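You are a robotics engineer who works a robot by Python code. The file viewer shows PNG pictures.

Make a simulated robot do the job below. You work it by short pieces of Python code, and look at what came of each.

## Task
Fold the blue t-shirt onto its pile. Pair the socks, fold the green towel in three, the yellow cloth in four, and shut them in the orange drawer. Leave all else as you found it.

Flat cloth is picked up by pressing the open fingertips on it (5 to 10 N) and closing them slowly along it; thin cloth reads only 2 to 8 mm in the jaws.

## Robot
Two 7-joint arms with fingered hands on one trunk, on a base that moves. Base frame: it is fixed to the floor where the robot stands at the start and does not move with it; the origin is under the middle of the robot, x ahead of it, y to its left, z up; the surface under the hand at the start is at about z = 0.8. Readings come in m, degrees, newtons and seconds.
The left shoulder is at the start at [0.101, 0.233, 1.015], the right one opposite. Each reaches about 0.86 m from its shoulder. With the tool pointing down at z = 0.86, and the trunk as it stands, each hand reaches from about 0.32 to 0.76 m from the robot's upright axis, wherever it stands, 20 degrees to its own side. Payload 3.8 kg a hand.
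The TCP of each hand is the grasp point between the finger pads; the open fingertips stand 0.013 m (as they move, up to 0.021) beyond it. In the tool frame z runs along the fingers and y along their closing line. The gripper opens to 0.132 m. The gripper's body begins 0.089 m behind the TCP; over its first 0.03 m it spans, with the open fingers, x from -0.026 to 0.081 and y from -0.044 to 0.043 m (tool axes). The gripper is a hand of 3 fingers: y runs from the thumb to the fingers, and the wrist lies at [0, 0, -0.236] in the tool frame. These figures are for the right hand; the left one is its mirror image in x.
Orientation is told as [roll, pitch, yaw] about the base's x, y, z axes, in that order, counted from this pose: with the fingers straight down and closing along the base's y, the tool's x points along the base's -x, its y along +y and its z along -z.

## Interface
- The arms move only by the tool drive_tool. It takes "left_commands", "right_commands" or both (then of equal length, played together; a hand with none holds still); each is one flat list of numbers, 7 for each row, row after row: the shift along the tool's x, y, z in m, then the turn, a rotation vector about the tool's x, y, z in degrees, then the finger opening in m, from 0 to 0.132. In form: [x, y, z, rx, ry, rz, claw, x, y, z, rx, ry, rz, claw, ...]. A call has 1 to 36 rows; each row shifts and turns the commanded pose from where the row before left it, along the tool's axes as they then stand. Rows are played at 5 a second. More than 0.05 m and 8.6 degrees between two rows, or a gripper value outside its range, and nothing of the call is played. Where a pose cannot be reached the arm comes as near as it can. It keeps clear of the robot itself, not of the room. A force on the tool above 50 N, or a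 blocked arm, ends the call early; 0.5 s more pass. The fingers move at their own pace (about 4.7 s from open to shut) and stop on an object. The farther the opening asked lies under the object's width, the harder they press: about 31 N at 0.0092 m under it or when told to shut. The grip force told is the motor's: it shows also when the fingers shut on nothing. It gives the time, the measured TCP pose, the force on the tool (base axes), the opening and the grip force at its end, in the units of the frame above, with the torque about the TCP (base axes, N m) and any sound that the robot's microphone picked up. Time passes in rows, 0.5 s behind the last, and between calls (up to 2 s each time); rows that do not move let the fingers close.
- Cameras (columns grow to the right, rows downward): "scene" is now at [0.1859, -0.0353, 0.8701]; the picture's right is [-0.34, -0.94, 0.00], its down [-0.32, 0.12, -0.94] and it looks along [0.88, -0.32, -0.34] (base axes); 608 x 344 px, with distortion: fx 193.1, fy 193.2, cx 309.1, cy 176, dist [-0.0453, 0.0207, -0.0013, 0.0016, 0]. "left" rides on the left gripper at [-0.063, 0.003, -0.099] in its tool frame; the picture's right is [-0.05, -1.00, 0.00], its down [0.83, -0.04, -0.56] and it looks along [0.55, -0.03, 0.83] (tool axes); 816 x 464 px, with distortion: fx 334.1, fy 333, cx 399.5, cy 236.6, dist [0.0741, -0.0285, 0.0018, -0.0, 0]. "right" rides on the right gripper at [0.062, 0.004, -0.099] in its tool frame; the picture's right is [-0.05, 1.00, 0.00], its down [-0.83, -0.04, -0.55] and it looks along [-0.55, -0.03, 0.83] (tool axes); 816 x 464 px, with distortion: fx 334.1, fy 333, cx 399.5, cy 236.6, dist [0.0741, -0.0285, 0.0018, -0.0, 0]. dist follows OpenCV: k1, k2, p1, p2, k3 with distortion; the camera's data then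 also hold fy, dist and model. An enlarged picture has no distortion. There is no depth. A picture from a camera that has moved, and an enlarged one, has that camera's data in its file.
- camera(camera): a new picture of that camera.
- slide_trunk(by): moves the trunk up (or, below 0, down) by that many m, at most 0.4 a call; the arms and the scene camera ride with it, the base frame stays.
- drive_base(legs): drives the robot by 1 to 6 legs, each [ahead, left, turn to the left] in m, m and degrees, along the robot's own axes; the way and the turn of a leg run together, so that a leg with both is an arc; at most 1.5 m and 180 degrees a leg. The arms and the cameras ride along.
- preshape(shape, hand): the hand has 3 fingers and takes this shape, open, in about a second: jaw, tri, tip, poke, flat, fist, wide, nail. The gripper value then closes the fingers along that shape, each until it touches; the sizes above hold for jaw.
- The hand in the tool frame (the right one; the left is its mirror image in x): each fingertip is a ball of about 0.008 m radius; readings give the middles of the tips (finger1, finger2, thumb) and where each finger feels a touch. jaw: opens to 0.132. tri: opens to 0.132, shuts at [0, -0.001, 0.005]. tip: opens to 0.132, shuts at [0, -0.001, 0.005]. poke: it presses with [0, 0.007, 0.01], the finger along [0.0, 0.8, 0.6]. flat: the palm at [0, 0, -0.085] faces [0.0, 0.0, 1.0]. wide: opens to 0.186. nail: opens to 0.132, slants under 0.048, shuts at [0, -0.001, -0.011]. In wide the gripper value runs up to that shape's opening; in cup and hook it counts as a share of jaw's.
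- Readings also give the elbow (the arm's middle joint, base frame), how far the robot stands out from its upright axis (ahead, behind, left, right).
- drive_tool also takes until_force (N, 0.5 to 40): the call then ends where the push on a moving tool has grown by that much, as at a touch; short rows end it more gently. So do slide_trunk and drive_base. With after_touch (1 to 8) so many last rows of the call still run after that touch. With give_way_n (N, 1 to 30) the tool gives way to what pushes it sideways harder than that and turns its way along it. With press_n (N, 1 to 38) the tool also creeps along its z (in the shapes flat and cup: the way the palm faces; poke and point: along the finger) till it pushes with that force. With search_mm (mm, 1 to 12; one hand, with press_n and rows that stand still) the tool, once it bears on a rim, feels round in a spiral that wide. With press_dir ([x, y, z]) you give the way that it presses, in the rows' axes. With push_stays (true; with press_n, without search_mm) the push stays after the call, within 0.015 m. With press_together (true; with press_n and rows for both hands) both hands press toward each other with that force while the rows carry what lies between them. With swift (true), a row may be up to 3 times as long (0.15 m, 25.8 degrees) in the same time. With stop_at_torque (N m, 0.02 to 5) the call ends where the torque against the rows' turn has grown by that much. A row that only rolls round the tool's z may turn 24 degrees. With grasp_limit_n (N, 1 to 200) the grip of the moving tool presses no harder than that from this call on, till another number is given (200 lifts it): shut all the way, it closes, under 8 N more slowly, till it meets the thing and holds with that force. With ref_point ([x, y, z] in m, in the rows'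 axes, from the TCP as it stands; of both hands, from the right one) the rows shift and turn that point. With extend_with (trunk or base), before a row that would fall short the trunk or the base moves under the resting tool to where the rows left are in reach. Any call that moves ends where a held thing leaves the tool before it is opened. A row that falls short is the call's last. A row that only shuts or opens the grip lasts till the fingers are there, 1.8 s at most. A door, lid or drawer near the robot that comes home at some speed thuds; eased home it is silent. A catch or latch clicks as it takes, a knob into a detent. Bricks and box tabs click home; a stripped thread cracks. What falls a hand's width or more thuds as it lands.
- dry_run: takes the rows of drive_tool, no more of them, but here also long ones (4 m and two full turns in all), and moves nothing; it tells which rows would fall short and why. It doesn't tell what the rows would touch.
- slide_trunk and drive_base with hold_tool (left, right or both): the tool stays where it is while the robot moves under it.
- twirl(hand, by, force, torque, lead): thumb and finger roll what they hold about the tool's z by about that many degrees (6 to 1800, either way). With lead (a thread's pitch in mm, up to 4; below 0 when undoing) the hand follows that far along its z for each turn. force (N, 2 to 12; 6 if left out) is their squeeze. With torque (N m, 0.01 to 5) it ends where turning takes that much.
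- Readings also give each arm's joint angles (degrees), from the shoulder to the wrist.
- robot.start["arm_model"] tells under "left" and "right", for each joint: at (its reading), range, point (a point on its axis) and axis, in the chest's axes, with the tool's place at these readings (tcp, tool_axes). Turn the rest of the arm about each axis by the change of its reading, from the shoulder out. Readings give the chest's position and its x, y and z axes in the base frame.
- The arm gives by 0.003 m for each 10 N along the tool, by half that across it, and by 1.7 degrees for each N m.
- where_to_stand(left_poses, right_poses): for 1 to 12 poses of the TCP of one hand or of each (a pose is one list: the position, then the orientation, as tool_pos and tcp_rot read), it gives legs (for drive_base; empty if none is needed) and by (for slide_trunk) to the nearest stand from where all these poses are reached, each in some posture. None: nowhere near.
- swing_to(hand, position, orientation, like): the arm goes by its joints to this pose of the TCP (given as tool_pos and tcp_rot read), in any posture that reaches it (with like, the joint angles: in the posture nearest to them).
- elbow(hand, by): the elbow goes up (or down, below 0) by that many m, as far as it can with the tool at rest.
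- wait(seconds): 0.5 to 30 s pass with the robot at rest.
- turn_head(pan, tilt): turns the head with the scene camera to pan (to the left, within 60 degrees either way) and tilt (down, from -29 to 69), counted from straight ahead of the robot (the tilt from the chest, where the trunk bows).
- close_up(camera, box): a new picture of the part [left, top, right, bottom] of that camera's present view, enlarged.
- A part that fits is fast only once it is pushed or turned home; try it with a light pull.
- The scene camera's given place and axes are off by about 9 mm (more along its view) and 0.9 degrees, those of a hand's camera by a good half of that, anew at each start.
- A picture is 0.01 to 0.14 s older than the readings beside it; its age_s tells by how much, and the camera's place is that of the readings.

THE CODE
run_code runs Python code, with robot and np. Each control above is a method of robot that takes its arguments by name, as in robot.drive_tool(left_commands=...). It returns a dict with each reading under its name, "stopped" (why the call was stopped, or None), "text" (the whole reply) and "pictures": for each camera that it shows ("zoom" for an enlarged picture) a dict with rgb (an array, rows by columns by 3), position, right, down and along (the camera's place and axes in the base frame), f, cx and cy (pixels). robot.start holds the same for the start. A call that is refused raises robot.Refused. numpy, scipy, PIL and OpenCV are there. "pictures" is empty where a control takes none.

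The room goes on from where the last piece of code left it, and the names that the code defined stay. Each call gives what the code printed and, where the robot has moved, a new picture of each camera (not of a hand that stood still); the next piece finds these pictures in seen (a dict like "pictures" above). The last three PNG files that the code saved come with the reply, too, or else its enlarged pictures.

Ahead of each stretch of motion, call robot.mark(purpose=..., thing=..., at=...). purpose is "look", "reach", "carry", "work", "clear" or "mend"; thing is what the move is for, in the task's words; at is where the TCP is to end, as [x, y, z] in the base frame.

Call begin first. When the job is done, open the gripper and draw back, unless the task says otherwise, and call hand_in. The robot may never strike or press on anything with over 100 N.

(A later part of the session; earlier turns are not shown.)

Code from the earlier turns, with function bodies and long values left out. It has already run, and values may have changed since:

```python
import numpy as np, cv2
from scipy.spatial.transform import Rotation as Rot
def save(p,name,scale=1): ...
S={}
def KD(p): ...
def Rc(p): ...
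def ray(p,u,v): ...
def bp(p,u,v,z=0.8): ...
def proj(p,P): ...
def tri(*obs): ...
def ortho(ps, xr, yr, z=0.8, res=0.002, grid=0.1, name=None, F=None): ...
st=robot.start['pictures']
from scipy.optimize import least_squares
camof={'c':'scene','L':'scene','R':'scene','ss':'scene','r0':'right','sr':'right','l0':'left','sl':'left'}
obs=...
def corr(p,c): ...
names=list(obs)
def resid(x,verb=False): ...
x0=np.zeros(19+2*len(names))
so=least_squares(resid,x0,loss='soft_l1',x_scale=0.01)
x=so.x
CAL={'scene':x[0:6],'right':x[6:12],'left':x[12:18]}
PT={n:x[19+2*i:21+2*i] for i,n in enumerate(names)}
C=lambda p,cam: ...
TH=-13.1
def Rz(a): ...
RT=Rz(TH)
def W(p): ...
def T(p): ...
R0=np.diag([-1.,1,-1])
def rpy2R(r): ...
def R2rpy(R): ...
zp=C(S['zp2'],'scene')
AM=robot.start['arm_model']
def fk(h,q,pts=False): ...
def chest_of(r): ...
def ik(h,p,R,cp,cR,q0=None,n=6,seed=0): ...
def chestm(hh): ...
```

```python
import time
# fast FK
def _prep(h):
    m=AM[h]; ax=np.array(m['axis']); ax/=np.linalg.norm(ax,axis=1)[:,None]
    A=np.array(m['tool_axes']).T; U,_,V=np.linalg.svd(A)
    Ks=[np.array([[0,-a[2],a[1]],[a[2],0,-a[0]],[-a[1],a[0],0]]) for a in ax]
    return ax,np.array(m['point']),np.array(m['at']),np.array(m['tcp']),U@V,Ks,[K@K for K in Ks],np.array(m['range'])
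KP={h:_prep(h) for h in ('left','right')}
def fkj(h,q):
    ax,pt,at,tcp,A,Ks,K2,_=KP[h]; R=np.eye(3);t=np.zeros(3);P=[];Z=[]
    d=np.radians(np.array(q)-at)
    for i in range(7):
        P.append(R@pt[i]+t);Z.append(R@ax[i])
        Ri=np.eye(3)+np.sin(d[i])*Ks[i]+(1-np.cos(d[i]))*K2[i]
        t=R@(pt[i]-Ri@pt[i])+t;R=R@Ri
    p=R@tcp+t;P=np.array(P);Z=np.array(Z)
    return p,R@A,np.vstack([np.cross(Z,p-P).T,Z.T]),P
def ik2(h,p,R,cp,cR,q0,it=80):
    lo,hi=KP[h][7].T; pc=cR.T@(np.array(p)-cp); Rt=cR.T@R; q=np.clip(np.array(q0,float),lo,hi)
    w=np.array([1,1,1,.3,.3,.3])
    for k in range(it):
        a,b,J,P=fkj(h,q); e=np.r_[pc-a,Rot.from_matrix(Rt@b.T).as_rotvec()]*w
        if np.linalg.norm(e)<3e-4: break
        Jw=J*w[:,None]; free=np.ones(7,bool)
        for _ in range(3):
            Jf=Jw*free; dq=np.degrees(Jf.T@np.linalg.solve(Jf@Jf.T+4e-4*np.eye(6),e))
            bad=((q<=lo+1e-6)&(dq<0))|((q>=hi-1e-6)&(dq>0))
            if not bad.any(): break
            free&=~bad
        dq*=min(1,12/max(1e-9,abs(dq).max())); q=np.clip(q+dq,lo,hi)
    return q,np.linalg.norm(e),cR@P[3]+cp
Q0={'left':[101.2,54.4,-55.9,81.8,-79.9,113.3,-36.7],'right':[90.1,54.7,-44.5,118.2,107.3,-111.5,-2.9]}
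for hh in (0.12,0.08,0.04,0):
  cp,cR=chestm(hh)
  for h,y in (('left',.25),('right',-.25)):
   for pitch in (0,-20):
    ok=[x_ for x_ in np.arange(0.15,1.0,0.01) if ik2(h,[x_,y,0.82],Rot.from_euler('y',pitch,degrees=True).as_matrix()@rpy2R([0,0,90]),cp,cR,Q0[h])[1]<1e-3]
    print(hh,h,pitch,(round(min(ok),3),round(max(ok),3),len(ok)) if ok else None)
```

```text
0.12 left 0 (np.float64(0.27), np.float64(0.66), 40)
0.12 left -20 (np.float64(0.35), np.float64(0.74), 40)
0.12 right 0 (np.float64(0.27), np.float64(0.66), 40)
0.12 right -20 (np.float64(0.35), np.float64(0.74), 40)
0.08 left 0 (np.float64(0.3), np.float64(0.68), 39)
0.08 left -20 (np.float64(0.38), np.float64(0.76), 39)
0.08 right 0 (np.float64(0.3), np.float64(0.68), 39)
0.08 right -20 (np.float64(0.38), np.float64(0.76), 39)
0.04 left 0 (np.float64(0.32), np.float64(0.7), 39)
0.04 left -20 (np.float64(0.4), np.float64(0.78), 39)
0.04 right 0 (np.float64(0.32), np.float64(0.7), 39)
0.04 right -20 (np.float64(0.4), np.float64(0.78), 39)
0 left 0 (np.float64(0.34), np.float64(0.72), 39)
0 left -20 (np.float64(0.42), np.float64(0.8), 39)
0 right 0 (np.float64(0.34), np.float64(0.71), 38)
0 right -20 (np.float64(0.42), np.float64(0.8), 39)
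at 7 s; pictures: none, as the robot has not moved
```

```python
from scipy.spatial.transform import Slerp
from scipy.interpolate import PchipInterpolator
import json
print(open('now.json').read()[:600])
ST={}
def upd(r):
    for k,v in r.items():
        if k not in('pictures','text'): ST[k]=v
    return r
upd(robot.camera(camera='scene'))
print(ST.keys())
cp,cR=chestm(0.17)
for h,y in (('left',.25),('right',-.25)):
   for pitch in (15,0,-10,-20):
    ok=[x_ for x_ in np.arange(0.1,1.0,0.01) if ik2(h,[x_,y,0.82],Rot.from_euler('y',pitch,degrees=True).as_matrix()@rpy2R([0,0,90]),cp,cR,Q0[h])[1]<1e-3]
    print(h,pitch,(round(min(ok),3),round(max(ok),3),len(ok)) if ok else None)
```

```text
{"scene": "pics/028_scene", "right": "pics/028_right", "left": "pics/028_left"}
dict_keys(['stopped', 'taken'])
left 15 (np.float64(0.16), np.float64(0.57), 42)
left 0 (np.float64(0.23), np.float64(0.63), 41)
left -10 (np.float64(0.26), np.float64(0.67), 42)
left -20 (np.float64(0.3), np.float64(0.71), 42)
right 15 (np.float64(0.16), np.float64(0.56), 41)
right 0 (np.float64(0.23), np.float64(0.63), 41)
right -10 (np.float64(0.26), np.float64(0.67), 42)
right -20 (np.float64(0.3), np.float64(0.71), 42)
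at 7 s; pictures: none, as the robot has not moved
```

```python
def RO(yaw,pitch=0,roll=0):
    return RT@Rot.from_euler('y',pitch,degrees=True).as_matrix()@Rot.from_euler('x',roll,degrees=True).as_matrix()@Rz(yaw)@R0
def cur(h): return np.array(ST[h+'_tool_pos']),rpy2R(ST[h+'_tcp_rot'])
G={'left':0.132,'right':0.132}
def brief(r=None):
    if r is not None and r.get('stopped'): print('STOPPED:',r['stopped'])
    if r is not None:
        for l in r['text'].split('\n'):
            if not any(l.startswith(s) for s in ('time','left_','right_','trunk','robot x','stands','chest','head')): print('  >',l)
    for h in ('left','right'):
        p,R=cur(h); print(' ',h,'T',T(p).round(4),'rpy',R2rpy(RT.T@R).round(1),'F',ST[h+'_force'],'w',ST[h+'_gripper_width'],'gf',ST[h+'_grip_force'],'q',np.round(ST[h+'_joint angles']).astype(int))
def base():
    x,y,a=ST['robot x, y, heading']; p=T([x,y,0]); return np.array([p[0],p[1],a-TH])
def leg(fr,to):
    d=Rz(-fr[2])[:2,:2]@(np.array(to[:2])-fr[:2]); th=np.radians(to[2]-fr[2])
    if abs(th)>1e-4:
        V=np.array([[np.sin(th),-(1-np.cos(th))],[1-np.cos(th),np.sin(th)]])/th; d=np.linalg.solve(V,d)
    return [float(d[0]),float(d[1]),float(np.degrees(th))]
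def drive(*tos,**kw):
    fr=base(); legs=[]
    for to in tos: legs.append(leg(fr,to)); fr=np.array(to,float)
    r=upd(robot.drive_base(legs=legs,**kw)); print('base',base().round(4)); brief(r); return r
def plan(left=None,right=None,v=0.04,w=7.5,n=None):
    # waypoints: (pT or None, R or None, opening or None); returns sampled poses per hand
    H={h:wp for h,wp in (('left',left),('right',right)) if wp}
    K={}
    for h,wp in H.items():
        p,R=cur(h); L=[(p,R,G[h])]
        for a in wp:
            a=tuple(a)+(None,)*(3-len(a))
            L.append((W(a[0]) if a[0] is not None else L[-1][0],a[1] if a[1] is not None else L[-1][1],a[2] if a[2] is not None else L[-1][2]))
        K[h]=L
    m=len(next(iter(K.values())))-1
    vs=np.broadcast_to(v,(m,))
    ns=np.array([max(1,*[int(np.ceil(max(np.linalg.norm(L[i+1][0]-L[i][0])/vs[i],np.degrees(Rot.from_matrix(L[i][1].T@L[i+1][1]).magnitude())/w)-1e-6)) for L in K.values()]) for i in range(m)])
    if n is not None: ns=np.maximum(ns,n)
    while True:
        t=np.r_[0,np.cumsum(ns)]; tt=np.arange(t[-1]+1); out={}; bad=set()
        for h,L in K.items():
            P=(PchipInterpolator(t,np.array([T(a[0]) for a in L]))(tt)); P=W(P)
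            Rs=Slerp(t,Rot.from_matrix(np.array([a[1] for a in L])))(tt).as_matrix()
            g=np.interp(tt,t,[a[2] for a in L]); out[h]=(P,Rs,g)
            for k in np.where(np.linalg.norm(np.diff(P,axis=0),axis=1)>0.049)[0]: bad.add(int(np.searchsorted(t,k,side='right')-1))
        if not bad: return out
        for i in bad: ns[i]+=1
def rows_of(P,Rs,g):
    return [[*map(float,Rs[i].T@(P[i+1]-P[i])),*map(float,Rot.from_matrix(Rs[i].T@Rs[i+1]).as_rotvec(degrees=True)),float(np.clip(g[i+1],0,0.132))] for i in range(len(P)-1)]
def check(pl,verb=True):
    cp,cR=chest_of(ST); worst={}
    for h,(P,Rs,g) in pl.items():
        q=ST[h+'_joint angles']; es=[]
        for p,R in zip(P,Rs):
            q,e,el=ik2(h,p,R,cp,cR,q); es.append(e)
        worst[h]=max(es)
        if verb: print(h,'rows',len(P)-1,'ik max err %.4f at %d'%(max(es),int(np.argmax(es))),'end q',q.round())
    return worst
def dry(pl):
    kw={h+'_commands':sum(rows_of(*a)[:36],[]) for h,a in pl.items()}
    r=robot.dry_run(**kw); print('DRY',r['text']); return r
def run(pl,quiet=False,**kw):
    R_={h:rows_of(*a) for h,a in pl.items()}; N=len(next(iter(R_.values())))
    nc=int(np.ceil(N/36)); sz=int(np.ceil(N/nc))
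    for s in range(0,N,sz):
        r=upd(robot.drive_tool(**{h+'_commands':sum(x[s:s+sz],[]) for h,x in R_.items()},**kw))
        for h,x in R_.items(): G[h]=x[s:s+sz][-1][6]
        if r.get('stopped'): break
    if not quiet or r.get('stopped'): brief(r)
    return r
def mark(purpose,thing,pT): robot.mark(purpose=purpose,thing=thing,at=[float(a) for a in W(pT)])
def cam(c): return C(robot.camera(camera=c)['pictures'][c],c)
def top(ps,ur,vr,name,z=0.803,res=0.0012,grid=0.05): return ortho(ps,ur,vr,z=z,res=res,grid=grid,name=name,F=W)
print('shelf behind',T(bp(C(S['l0'],'left'),290,430,0.0)),T(bp(C(S['l0'],'left'),290,430,0.5)))
ST['robot x, y, heading']=[0.0025,0.0,-0.2]
mark('reach','blue t-shirt',[0.29,0.03,0.82])
r=drive([-0.145,-0.22,0])
upd(robot.turn_head(pan=0,tilt=32))
print(r['text'])
```

```text
shelf behind [-2.1054  0.3498  0.    ] [-1.0777  0.3311  0.5   ]
base [-0.1464 -0.2223 -0.5   ]
  left T [ 0.345  -0.0397  1.1663] rpy [ 0.2 -0.1 -0.2] F [-0.3, 0.0, 0.0] w 0.132 gf 0.1 q [101  54 -56  82 -80 113 -37]
  right T [ 0.2011 -0.353   1.1133] rpy [-0.  -0.2 -0.5] F [0.1, 0.1, 0.1] w 0.132 gf 0.2 q [  90   55  -44  118  107 -112   -3]
time: 10.2
left_tool_pos: [0.327, -0.1169, 1.1663]
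left_tcp_rot: [0.2, -0.1, -13.3]
left_force: [-0.3, 0.0, 0.0]
left_moment: [-0.01, -0.05, -0.01]
left_gripper_width: 0.132
left_grip_force: 0.1
left_shape: jaw
left_fingertips: [[-0.0119, 0.0739, 0.0059], [0.012, 0.0736, 0.0046], [0.0009, -0.0749, 0.0041]]
left_joint angles: [101.3, 54.5, -55.9, 82.0, -79.8, 113.4, -36.6]
left_elbow: [0.1929, 0.121, 1.28]
right_tool_pos: [0.1159, -0.3894, 1.1133]
right_tcp_rot: [0.0, -0.2, -13.6]
right_force: [0.1, 0.1, 0.1]
right_moment: [-0.01, 0.02, 0.0]
right_gripper_width: 0.132
right_grip_force: 0.2
right_shape: jaw
right_fingertips: [[0.0124, 0.0744, 0.0045], [-0.012, 0.0737, 0.005], [-0.0003, -0.0746, 0.0041]]
right_joint angles: [90.2, 54.7, -44.5, 118.2, 107.4, -111.5, -2.8]
right_elbow: [0.0118, -0.644, 1.232]
trunk travel left (down, up): [-0.478, 0.003]
robot x, y, heading: [-0.193, -0.1833, -13.6]
stands out: [0.58, 0.28, 0.46, 0.47]
chest position: [-0.2061, -0.1793, 1.1813]
chest axes: [[0.964, -0.2282, -0.1365], [0.2304, 0.9731, 0.0002], [0.1328, -0.0317, 0.9906]]
head pan, tilt: [-45.8, 28.0]
at 12 s; pictures: scene, right, left
```

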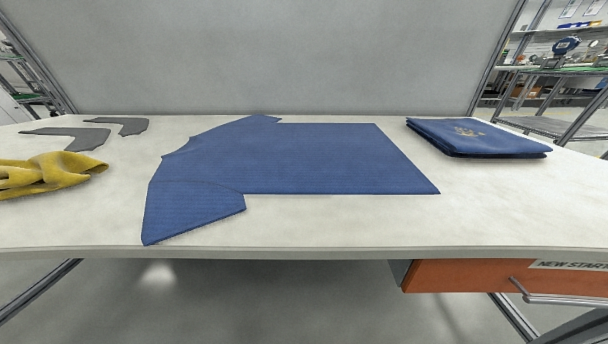

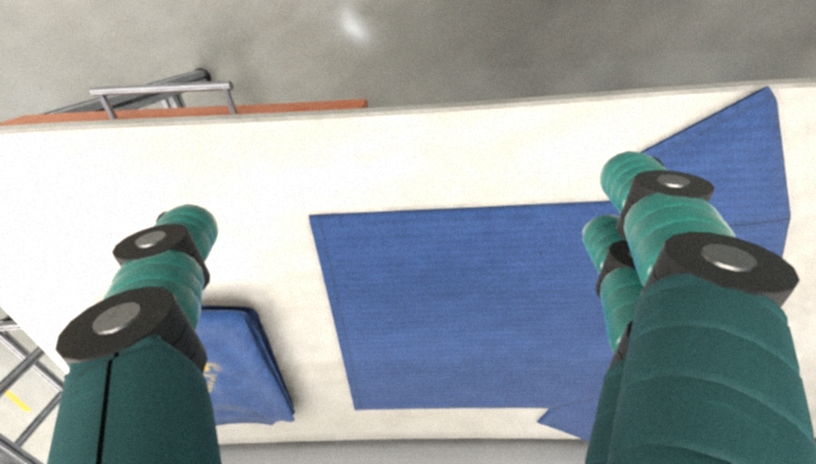

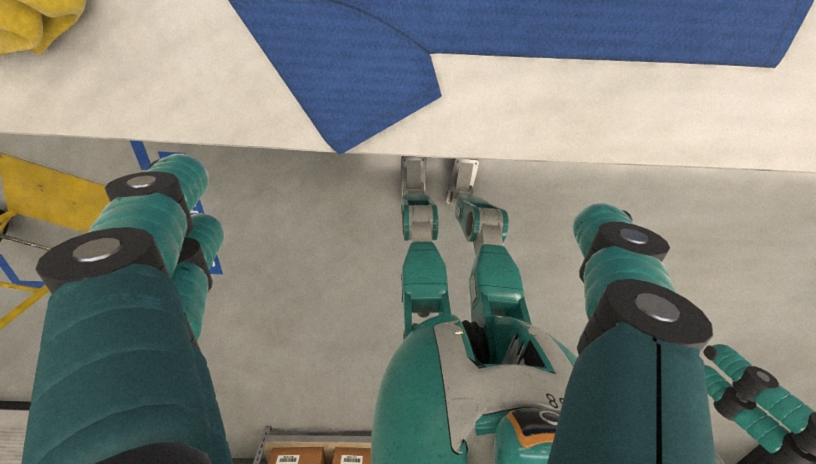

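```python
S['c1']=seen['scene'];S['r1']=seen['right'];S['l1']=seen['left']
z=robot.close_up(camera='scene',box=[380,235,608,344]); save(z['pictures']['zoom'],'zd',2)
r1=C(S['r1'],'right');l1=C(S['l1'],'left');c1=C(S['c1'],'scene')
for nm,o in {'I':[(r1,309,215),(l1,776,68),(c1,440.5,193.5)],'K':[(r1,771,87),(l1,340,154),(c1,143,246)],'J':[(l1,441,97),(c1,247,209)],'H':[(r1,355,409),(c1,375,123.5)],
             'handle left end':[(r1,231,85),(c1,527,299)],'drawer bl':[(r1,366,100),(c1,404,292)]}.items():
    X,e=tri(*o); print(nm,T(X).round(4),np.round(e,4),[T(bp(*a,0.804))[:2].round(3) for a in o])
top([r1],(0.1,1.05),(-1.1,0.3),'tr',res=0.0013)
```

```text
I [ 0.3695 -0.4925  0.8061] [0.0006 0.0011 0.001 ] [array([ 0.37 , -0.493]), array([ 0.369, -0.496]), array([ 0.372, -0.494])]
K [0.2386 0.0355 0.8059] [0.0017 0.0009 0.0013] [array([0.24 , 0.039]), array([0.238, 0.035]), array([0.238, 0.036])]
J [ 0.3214 -0.0999  0.8054] [0.0011 0.0011] [array([ 0.321, -0.099]), array([ 0.323, -0.1  ])]
H [ 0.8588 -0.4956  0.8047] [0.0024 0.0024] [array([ 0.863, -0.494]), array([ 0.856, -0.497])]
handle left end [ 0.2178 -0.5974  0.6902] [0.0003 0.0003] [array([ 0.201, -0.542]), array([ 0.166, -0.475])]
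drawer bl [ 0.2586 -0.4164  0.6304] [0. 0.] [array([ 0.223, -0.395]), array([ 0.173, -0.332])]
at 12 s; pictures: zd.png, tr.png
```

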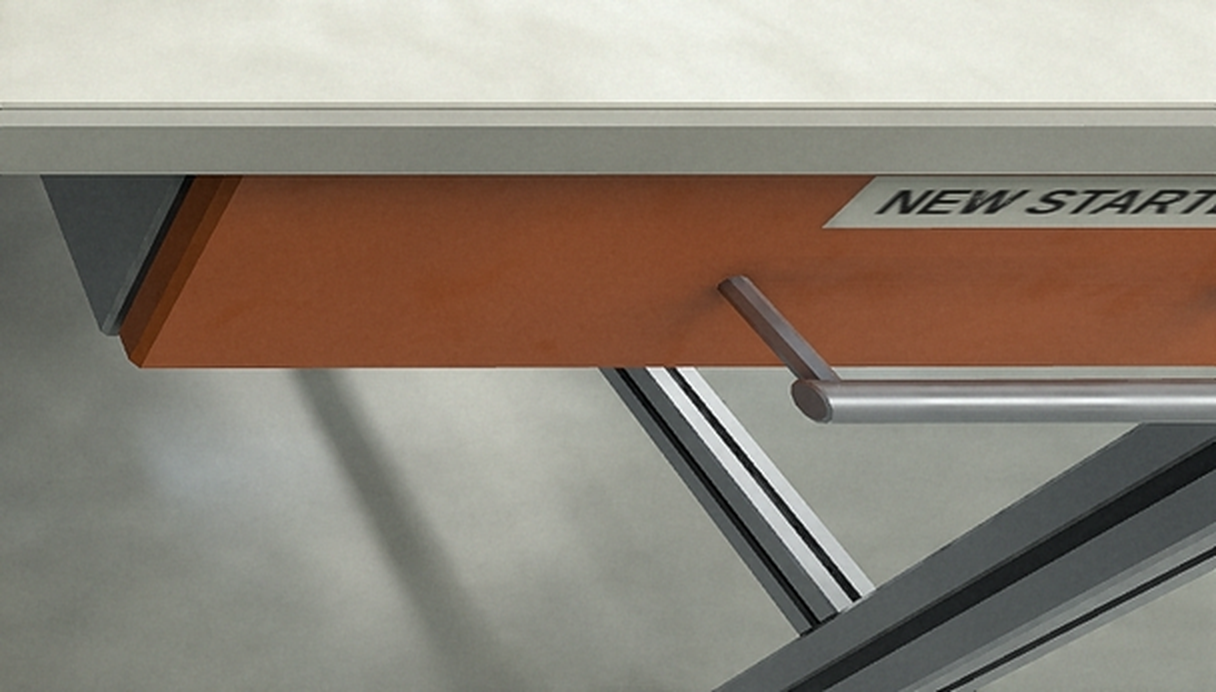

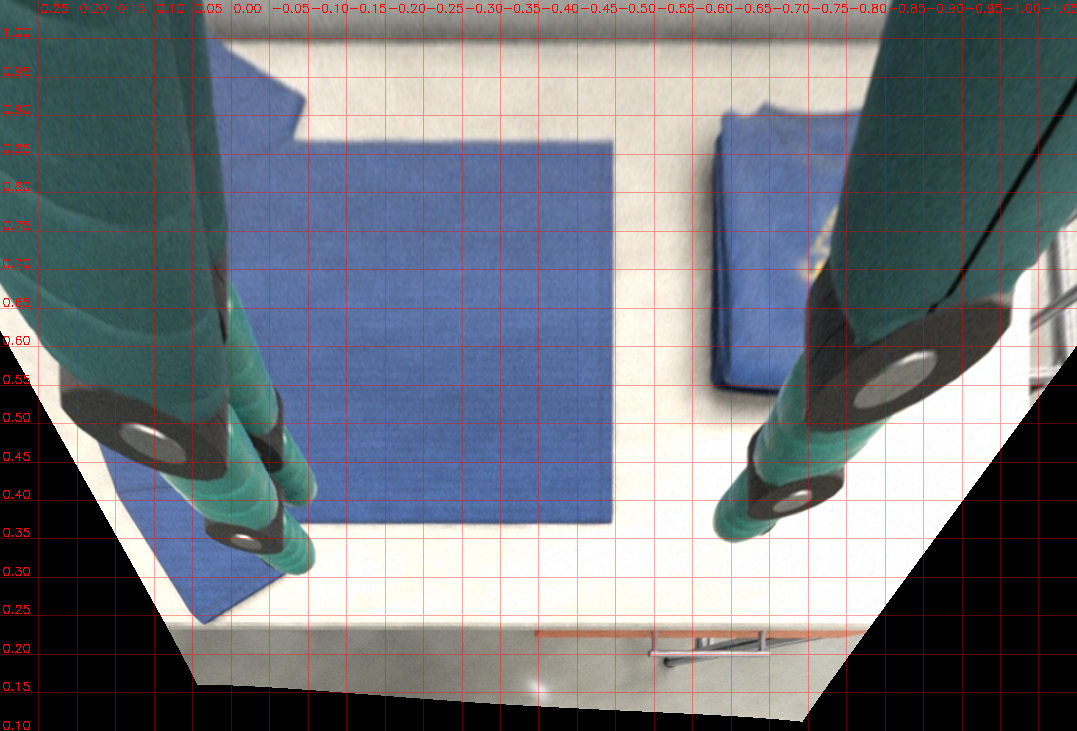

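```python
pl=plan(left=[([0.293,0.027,0.90],RO(90),0.06),([0.293,0.027,0.838],RO(90),0.05)],
        right=[([0.413,-0.467,0.90],RO(90),0.06),([0.413,-0.467,0.838],RO(90),0.05)],v=[0.035,0.02])
w=check(pl); d=dry(pl)
if max(w.values())<0.002:
    mark('reach','blue t-shirt',[0.293,0.027,0.824])
    r=run(pl); print(ST['left_fingertips'],ST['right_fingertips'])
```

```text
left rows 17 ik max err 0.0003 at 17 end q [  66.   64.  -68.  104. -101.   79.   55.]
right rows 17 ik max err 0.0003 at 16 end q [  70.   45.  -59.   69.   75.  -86. -145.]
DRY every row is in reach
left fingertips at the last pose, as now bent (base frame): [[0.223, -0.012, 0.833], [0.217, -0.035, 0.833], [0.365, -0.057, 0.834]]
right fingertips at the last pose, as now bent (base frame): [[0.222, -0.543, 0.833], [0.227, -0.52, 0.833], [0.37, -0.565, 0.834]]
  > left joints allow a turn about the tool's z of: [220.0, -110.0]
  > right joints allow a turn about the tool's z of: [320.0, -20.0]
  left T [0.2932 0.0272 0.8383] rpy [-0.1 -0.2 89.8] F [-0.2, -0.4, 0.1] w 0.0491 gf 0.0 q [ 75  66 -80 105 -97  72  56]
  right T [ 0.4132 -0.4671  0.8386] rpy [ 0.1  0.2 90. ] F [-0.7, -3.0, -0.5] w 0.0493 gf 0.0 q [  74   47  -67   69   81  -82 -144]
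[[-0.0127, 0.0319, 0.0045], [0.0123, 0.0317, 0.0055], [-0.0001, -0.0339, 0.0038]] [[0.0127, 0.0335, 0.0062], [-0.0119, 0.0331, 0.0051], [0.0, -0.0337, 0.0041]]
at 16 s; pictures: scene, right, left
```

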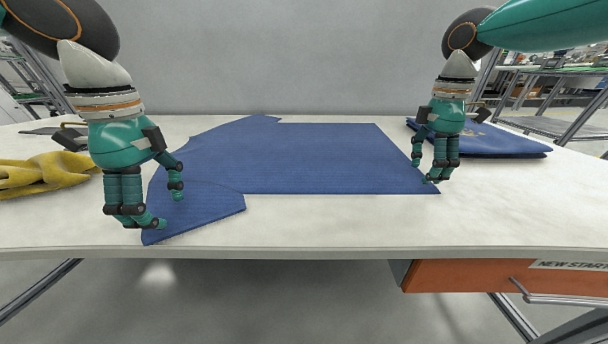

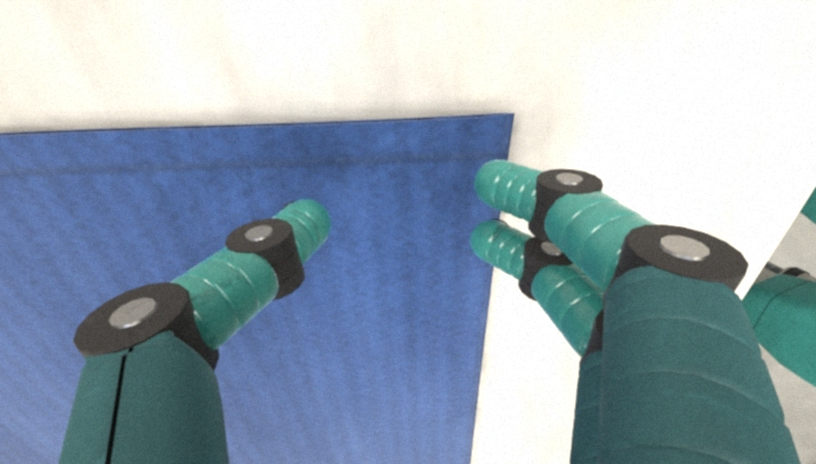

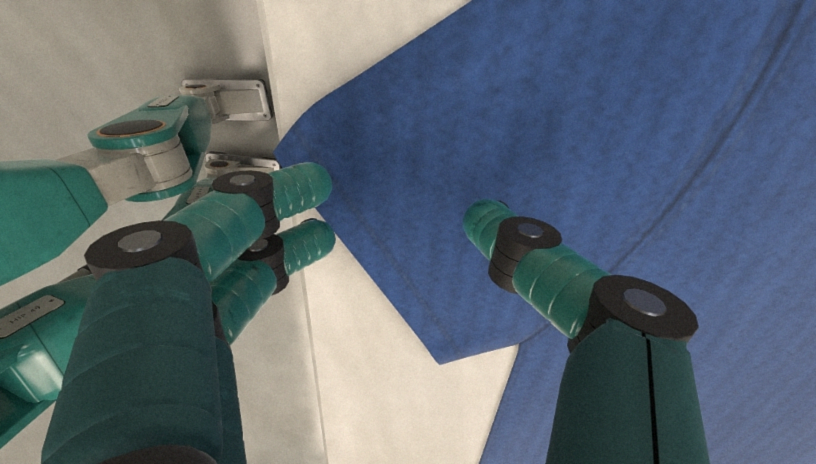

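```python
def tips(h):
    p,R=cur(h); return T(np.array(ST[h+'_fingertips'])@R.T+p)
def still(hs,gs,**kw):
    r=upd(robot.drive_tool(**{h+'_commands':sum([[0,0,0,0,0,0,float(g)] for g in gs],[]) for h in hs},**kw))
    for h in hs: G[h]=float(gs[-1])
    return r
print(tips('left'),tips('right'))
t0=ST['time']
r=still(['left','right'],[0.05]*8,press_n=7); brief(r); print(ST['time']-t0)
print(r['text'])
```

```text
[[0.2613 0.04   0.8338]
 [0.2614 0.015  0.8327]
 [0.3271 0.0271 0.8346]] [[ 0.3797 -0.4798  0.8325]
 [ 0.3801 -0.4552  0.8335]
 [ 0.4469 -0.4671  0.8344]]
  > left joints allow a turn about the tool's z of: [230.0, -120.0]
  > right joints allow a turn about the tool's z of: [360.0, -20.0]
  left T [0.2936 0.0271 0.8189] rpy [ 0.  -0.2 89.7] F [-0.2, 0.5, 9.5] w 0.0499 gf 0.1 q [ 73  64 -81 103 -99  71  56]
  right T [ 0.4133 -0.4668  0.8173] rpy [ 0.1  0.1 89.9] F [-1.2, -3.4, 8.3] w 0.0498 gf 0.1 q [  72   45  -68   66   80  -80 -146]
2.0999999999999996
time: 17.7
left_tool_pos: [0.2921, -0.0402, 0.8189]
left_tcp_rot: [0.0, -0.2, 76.6]
left_force: [-0.2, 0.5, 9.5]
left_mean force: [-0.1, -0.11, 1.7]
left_moment: [0.07, 0.09, -0.04]
left_gripper_width: 0.0499
left_grip_force: 0.1
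left_shape: jaw
left_fingertips: [[-0.0127, 0.0319, 0.0045], [0.0123, 0.0317, 0.0055], [0.0002, -0.0337, 0.004]]
left_joint angles: [73.0, 63.9, -80.9, 102.6, -98.7, 70.8, 55.6]
left_elbow: [0.165, 0.209, 1.158]
right_tool_pos: [0.2967, -0.5483, 0.8173]
right_tcp_rot: [0.1, 0.1, 76.8]
right_force: [-1.2, -3.4, 8.3]
right_mean force: [-0.46, -3.01, 1.24]
right_moment: [0.51, -0.1, -0.12]
right_gripper_width: 0.0498
right_grip_force: 0.1
right_shape: jaw
right_fingertips: [[0.0118, 0.0323, 0.0054], [-0.0113, 0.0331, 0.0052], [0.0, -0.0337, 0.0041]]
right_joint angles: [72.1, 45.4, -67.6, 66.3, 79.8, -79.8, -145.5]
right_elbow: [0.0161, -0.6279, 1.112]
left joints allow a turn about the tool's z of: [230.0, -120.0]
right joints allow a turn about the tool's z of: [360.0, -20.0]
trunk travel left (down, up): [-0.478, 0.003]
robot x, y, heading: [-0.1931, -0.1834, -13.6]
stands out: [0.63, 0.28, 0.54, 0.45]
chest position: [-0.207, -0.1789, 1.1811]
chest axes: [[0.9641, -0.2283, -0.1354], [0.2304, 0.9731, 0.0], [0.1317, -0.0312, 0.9908]]
head pan, tilt: [-0.1, 32.1]
at 18 s; pictures: scene, right, left
```

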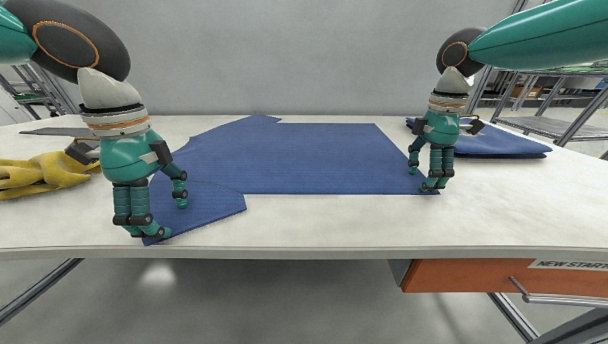

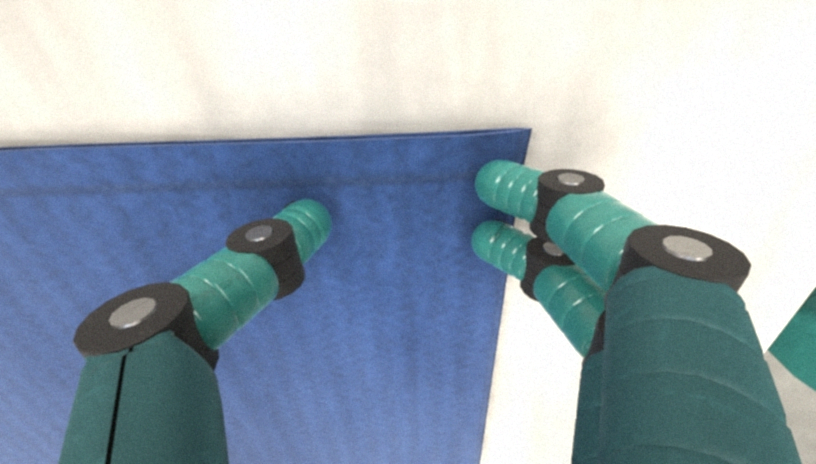

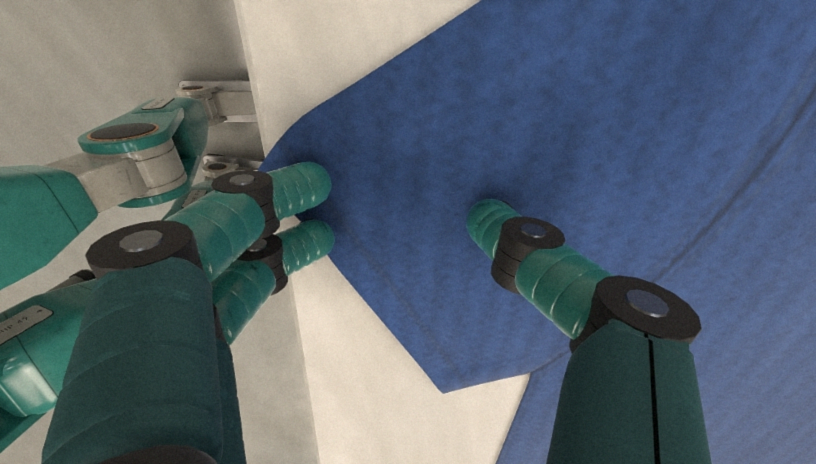

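```python
r=still(['left','right'],list(np.linspace(0.045,0,10))+[0,0],press_n=7); brief(r); print(ST['time'])
print(ST['left_fingertips'],ST['right_fingertips'])
```

```text
> left joints allow a turn about the tool's z of: [230.0, -120.0]
  > right joints allow a turn about the tool's z of: [360.0, -20.0]
  left T [0.2935 0.0267 0.8168] rpy [-0.2 -0.2 89.8] F [-0.9, 0.5, 7.3] w 0.0059 gf 31.0 q [ 73  64 -81 103 -99  71  56]
  right T [ 0.4131 -0.4667  0.8158] rpy [-0.1  0.2 89.9] F [0.4, -3.3, 4.9] w 0.0066 gf 31.2 q [  72   46  -67   67   79  -80 -145]
24.1
[[-0.0122, 0.0051, 0.0031], [0.0117, 0.0063, 0.003], [0.0002, -0.0058, 0.0011]] [[0.0124, 0.007, 0.0033], [-0.0119, 0.0073, 0.0036], [0.0004, -0.0061, 0.0011]]
at 24 s; pictures: scene, right, left
```

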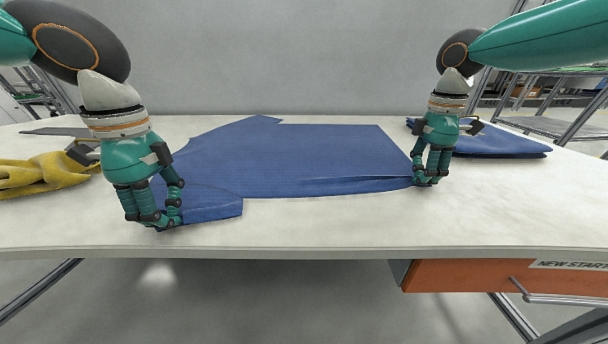

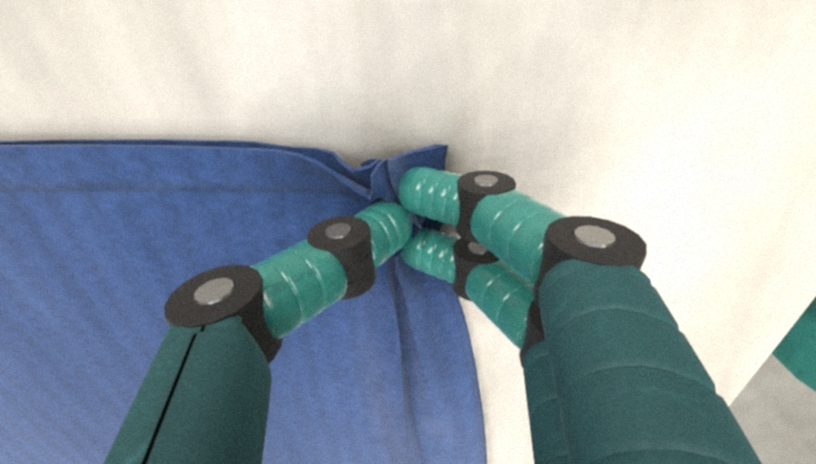

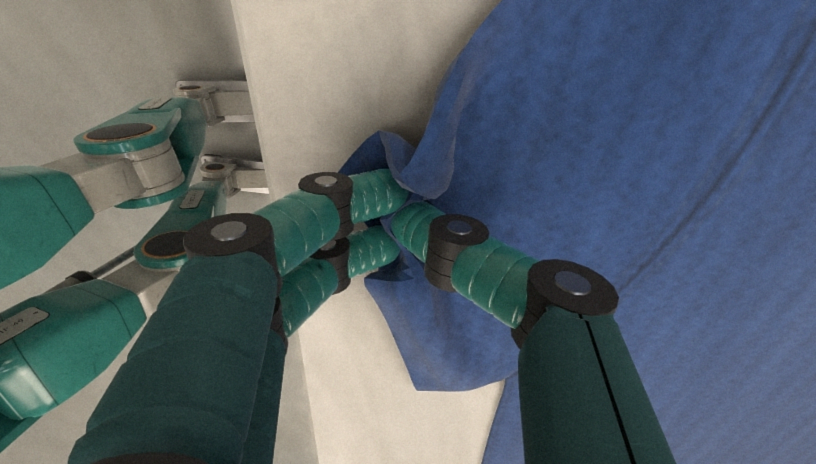

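```python
pl=plan(left=[([0.28,0.027,0.838],RO(90),0),([0.115,0.027,0.845],RO(90),0)],
        right=[([0.40,-0.467,0.836],RO(90),0),([0.235,-0.467,0.84],RO(90),0)],v=[0.012,0.018])
w=check(pl)
if max(w.values())<0.002:
    mark('work','blue t-shirt',[0.115,0.027,0.845])
    r=run(pl)
    top([cam('scene')],(0.15,1.05),(-0.7,0.4),'t')
```

```text
left rows 13 ik max err 0.0002 at 7 end q [  67.   80.  -83.  142. -111.   72.   81.]
right rows 13 ik max err 0.0003 at 6 end q [  62.   68.  -66.  117.   76.  -80. -117.]
  > left joints allow a turn about the tool's z of: [260.0, -90.0]
  > right joints allow a turn about the tool's z of: [300.0, -50.0]
  left T [0.1144 0.027  0.8429] rpy [ 0.1  0.  90.2] F [-0.2, -0.8, -0.5] w 0.0052 gf 31.1 q [  66   80  -82  142 -112   72   81]
  right T [ 0.2343 -0.4677  0.8366] rpy [ 0.2 -0.4 90. ] F [-0.5, -2.4, -0.7] w 0.0062 gf 31.4 q [  60   68  -65  117   76  -80 -118]
at 28 s; pictures: scene, right, left, t.png
```

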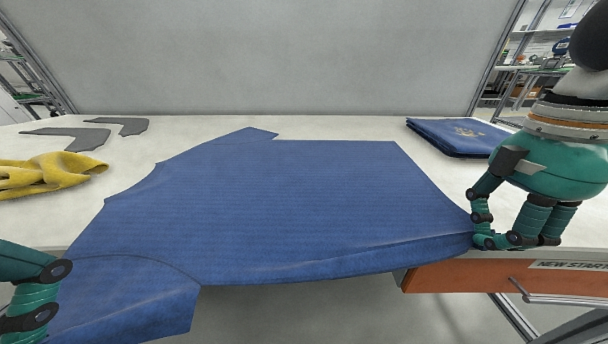

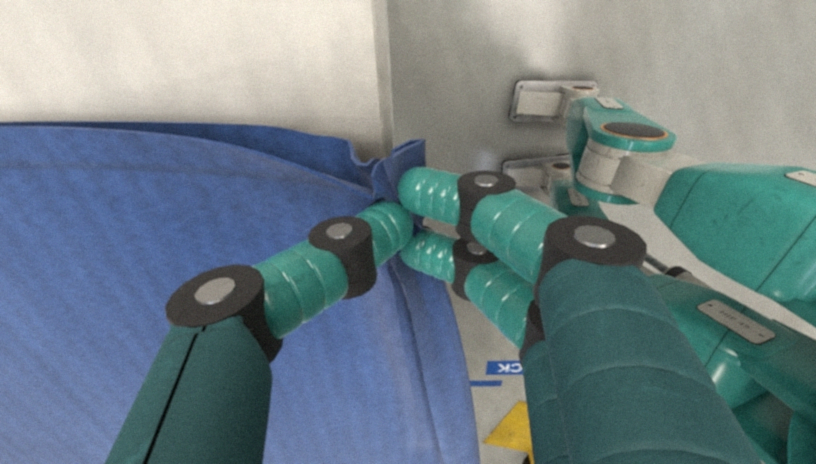

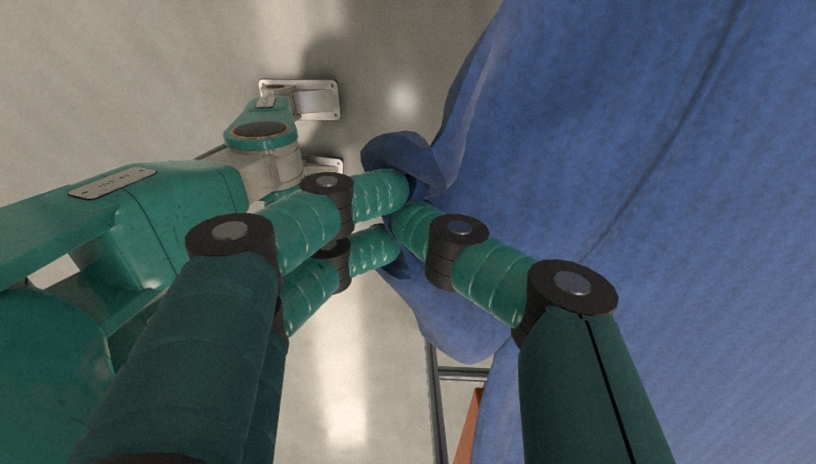

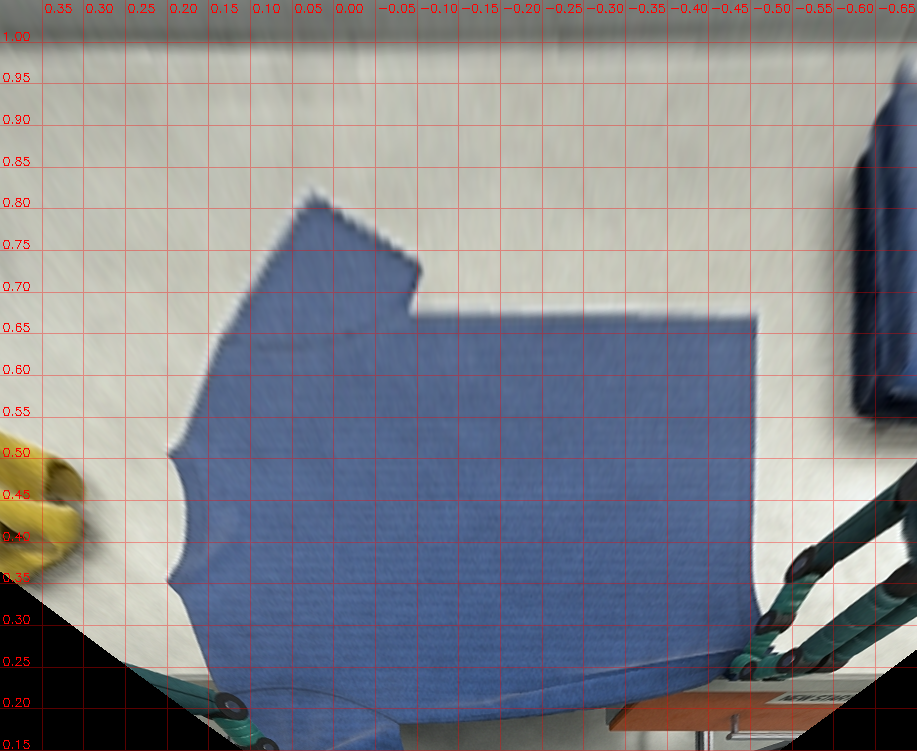

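```python
def arc(p0,p1,hgt,n=6,zb=0.817):
    p0=np.array(p0,float);p1=np.array(p1,float); out=[]
    for a in np.linspace(0,np.pi,n+1)[1:]:
        s=(1-np.cos(a))/2; p=p0+(p1-p0)*s; p[2]+=np.sin(a)*(zb+hgt-(p0[2]+p1[2])/2); out.append(p)
    return out
Lp=arc(T(cur('left')[0]),[0.475,0.027,0.838],0.16); Rp=arc(T(cur('right')[0]),[0.348,-0.469,0.834],0.075)
pl=plan(left=[(p,RO(90),0) for p in Lp],right=[(p,RO(90),0) for p in Rp],v=0.025)
w=check(pl); dry(pl)
if max(w.values())<0.002:
    mark('work','blue t-shirt',Lp[-1])
    r=run(pl)
    top([cam('scene')],(0.15,1.05),(-0.7,0.4),'t')
```

```text
left rows 22 ik max err 0.0003 at 22 end q [ 82.  36. -77.  39. -89.  78.  20.]
right rows 22 ik max err 0.0002 at 22 end q [  67.   56.  -65.   89.   78.  -82. -134.]
DRY every row is in reach
left fingertips at the last pose, as now bent (base frame): [[0.467, -0.069, 0.835], [0.461, -0.092, 0.835], [0.475, -0.083, 0.837]]
right fingertips at the last pose, as now bent (base frame): [[0.224, -0.546, 0.831], [0.23, -0.523, 0.831], [0.238, -0.537, 0.833]]
  > left joints allow a turn about the tool's z of: [190.0, -150.0]
  > right joints allow a turn about the tool's z of: [320.0, -40.0]
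  left T [0.4747 0.0273 0.8377] rpy [-0.1  0.2 90.1] F [-0.4, -0.6, 0.5] w 0.0052 gf 31.1 q [ 82  36 -77  40 -89  78  20]
  right T [ 0.3486 -0.4691  0.834 ] rpy [-0.2  0.  90. ] F [0.1, -2.2, -0.1] w 0.0062 gf 30.8 q [  68   56  -66   89   79  -81 -134]
at 33 s; pictures: scene, right, left, t.png
```

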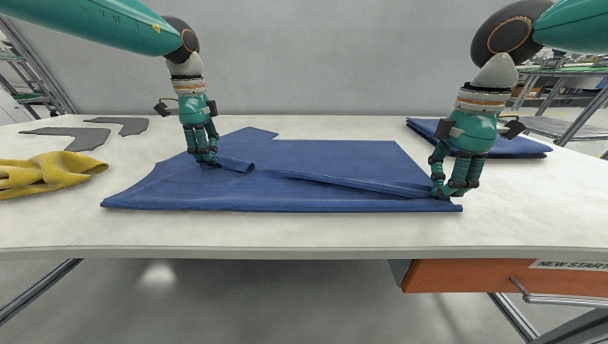

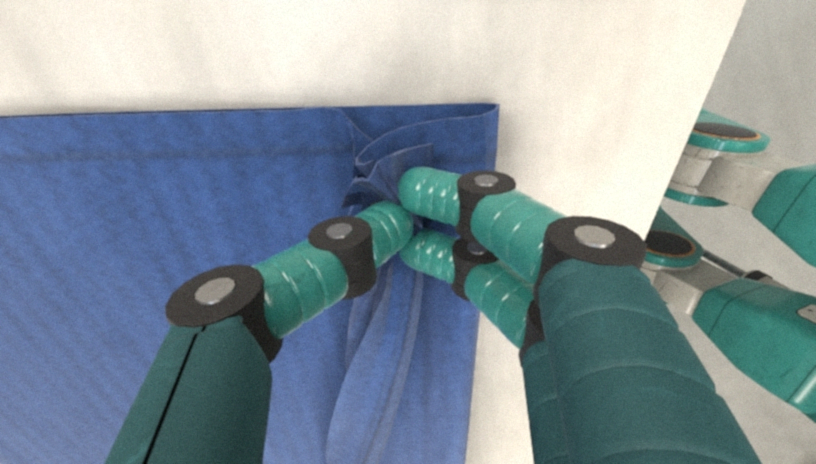

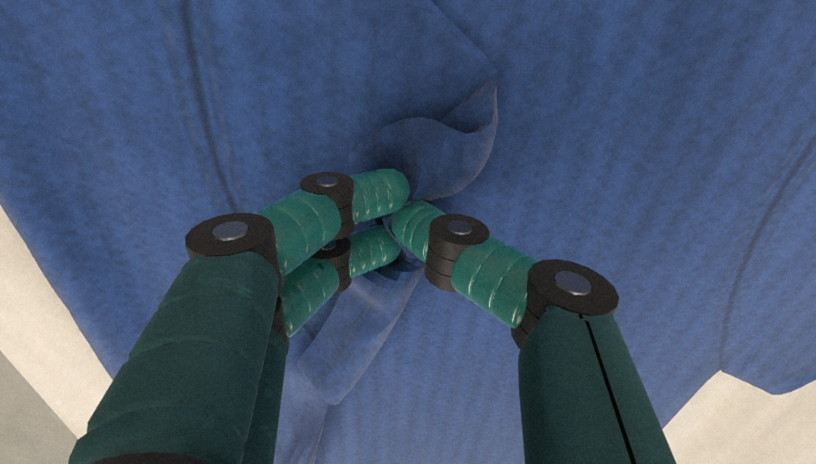

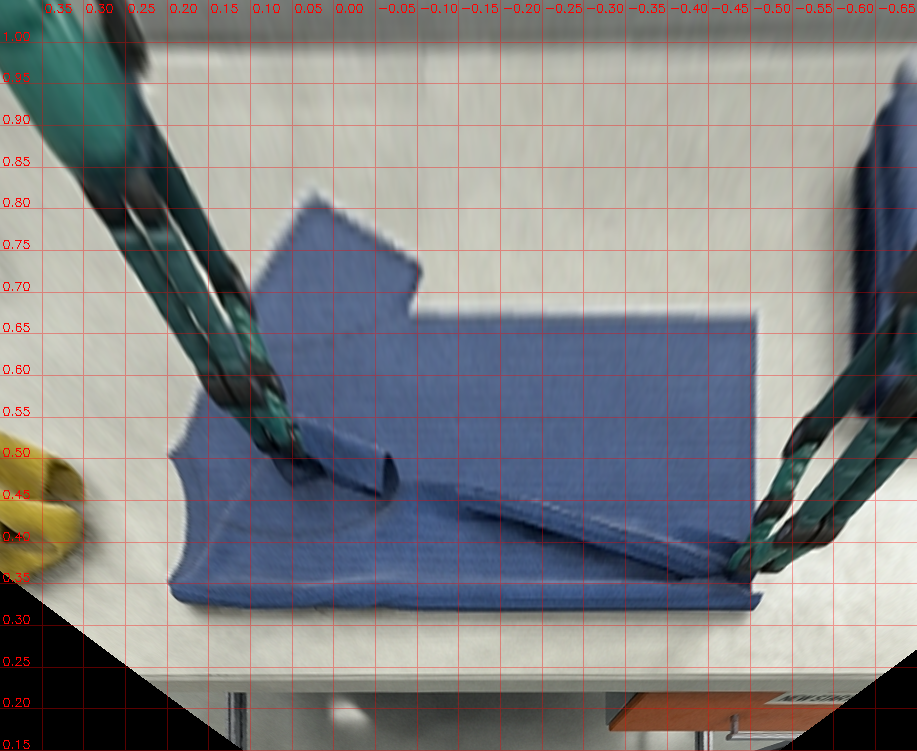

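```python
pl=plan(left=[([0.50,0.027,0.838],RO(90,-8),0.045)],right=[([0.375,-0.469,0.834],RO(90),0.045)],n=[8])
w=check(pl)
if max(w.values())<0.002:
    mark('clear','blue t-shirt',[0.5,0.027,0.838])
    r=run(pl)
```

```text
left rows 8 ik max err 0.0001 at 2 end q [ 81.  38. -77.  44. -93.  70.  23.]
right rows 8 ik max err 0.0001 at 8 end q [  70.   53.  -66.   81.   79.  -82. -138.]
  > left joints allow a turn about the tool's z of: [190.0, -150.0]
  > right joints allow a turn about the tool's z of: [330.0, -30.0]
  left T [0.5007 0.0272 0.838 ] rpy [-7.8  0.1 90.1] F [-0.1, -0.7, 0.2] w 0.0432 gf 0.0 q [ 82  38 -77  44 -93  70  23]
  right T [ 0.375  -0.4689  0.8346] rpy [-0.1 -0.1 90. ] F [-0.2, -2.7, -0.3] w 0.0445 gf 0.0 q [  69   53  -65   81   79  -82 -138]
at 35 s; pictures: scene, right, left
```

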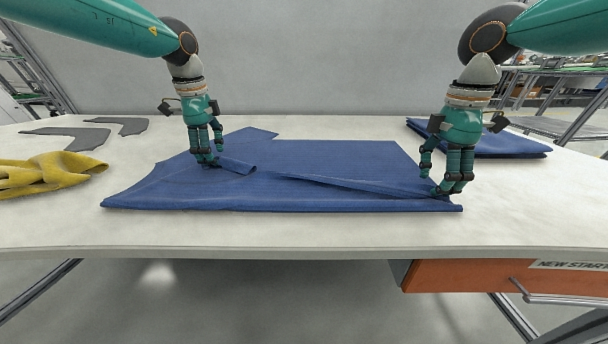

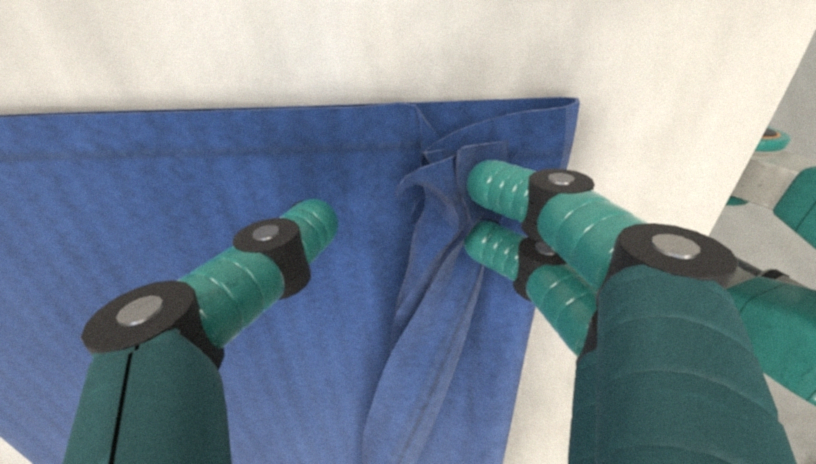

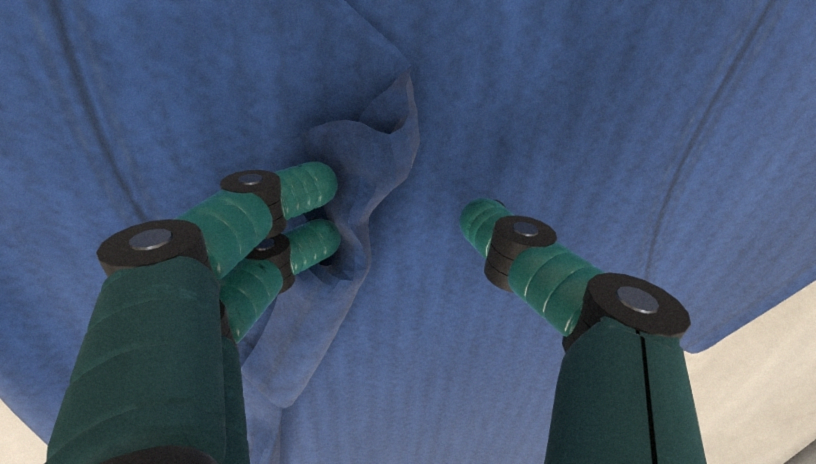

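```python
pl=plan(left=[([0.53,0.027,0.835],RO(90,-15),0.05),([0.565,0.027,0.837],RO(90,-22),0.05),([0.575,0.027,0.87],RO(90,-22),0.05),([0.49,0.027,0.93],RO(90,-5),0.05)],
        right=[([0.42,-0.469,0.828],RO(90),0.05),([0.465,-0.469,0.826],RO(90),0.05),([0.48,-0.469,0.86],RO(90),0.05),([0.42,-0.469,0.93],RO(90),0.05)],v=[0.012,0.012,0.02,0.035])
w=check(pl); dry(pl)
if max(w.values())<0.002:
    r=run(pl)
    top([cam('scene')],(0.15,1.05),(-0.7,0.4),'t')
```

```text
left rows 13 ik max err 0.0003 at 10 end q [ 88.  43. -75.  50. -90.  81.  25.]
right rows 13 ik max err 0.0002 at 9 end q [  80.   50.  -63.   71.   84.  -91. -144.]
DRY every row is in reach
left fingertips at the last pose, as now bent (base frame): [[0.458, -0.067, 0.922], [0.452, -0.09, 0.922], [0.515, -0.092, 0.928]]
right fingertips at the last pose, as now bent (base frame): [[0.27, -0.556, 0.924], [0.276, -0.533, 0.924], [0.333, -0.559, 0.925]]
  > left joints allow a turn about the tool's z of: [190.0, -140.0]
  > right joints allow a turn about the tool's z of: [320.0, -20.0]
  left T [0.4902 0.0268 0.9299] rpy [-5.3 -0.2 89.6] F [0.0, -0.5, -0.2] w 0.0491 gf 0.1 q [ 88  44 -75  51 -90  81  25]
  right T [ 0.4193 -0.469   0.928 ] rpy [ 0.2  0.4 90.1] F [-0.6, -2.8, -0.6] w 0.0501 gf 0.1 q [  80   50  -64   71   84  -91 -144]
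at 38 s; pictures: scene, right, left, t.png
```

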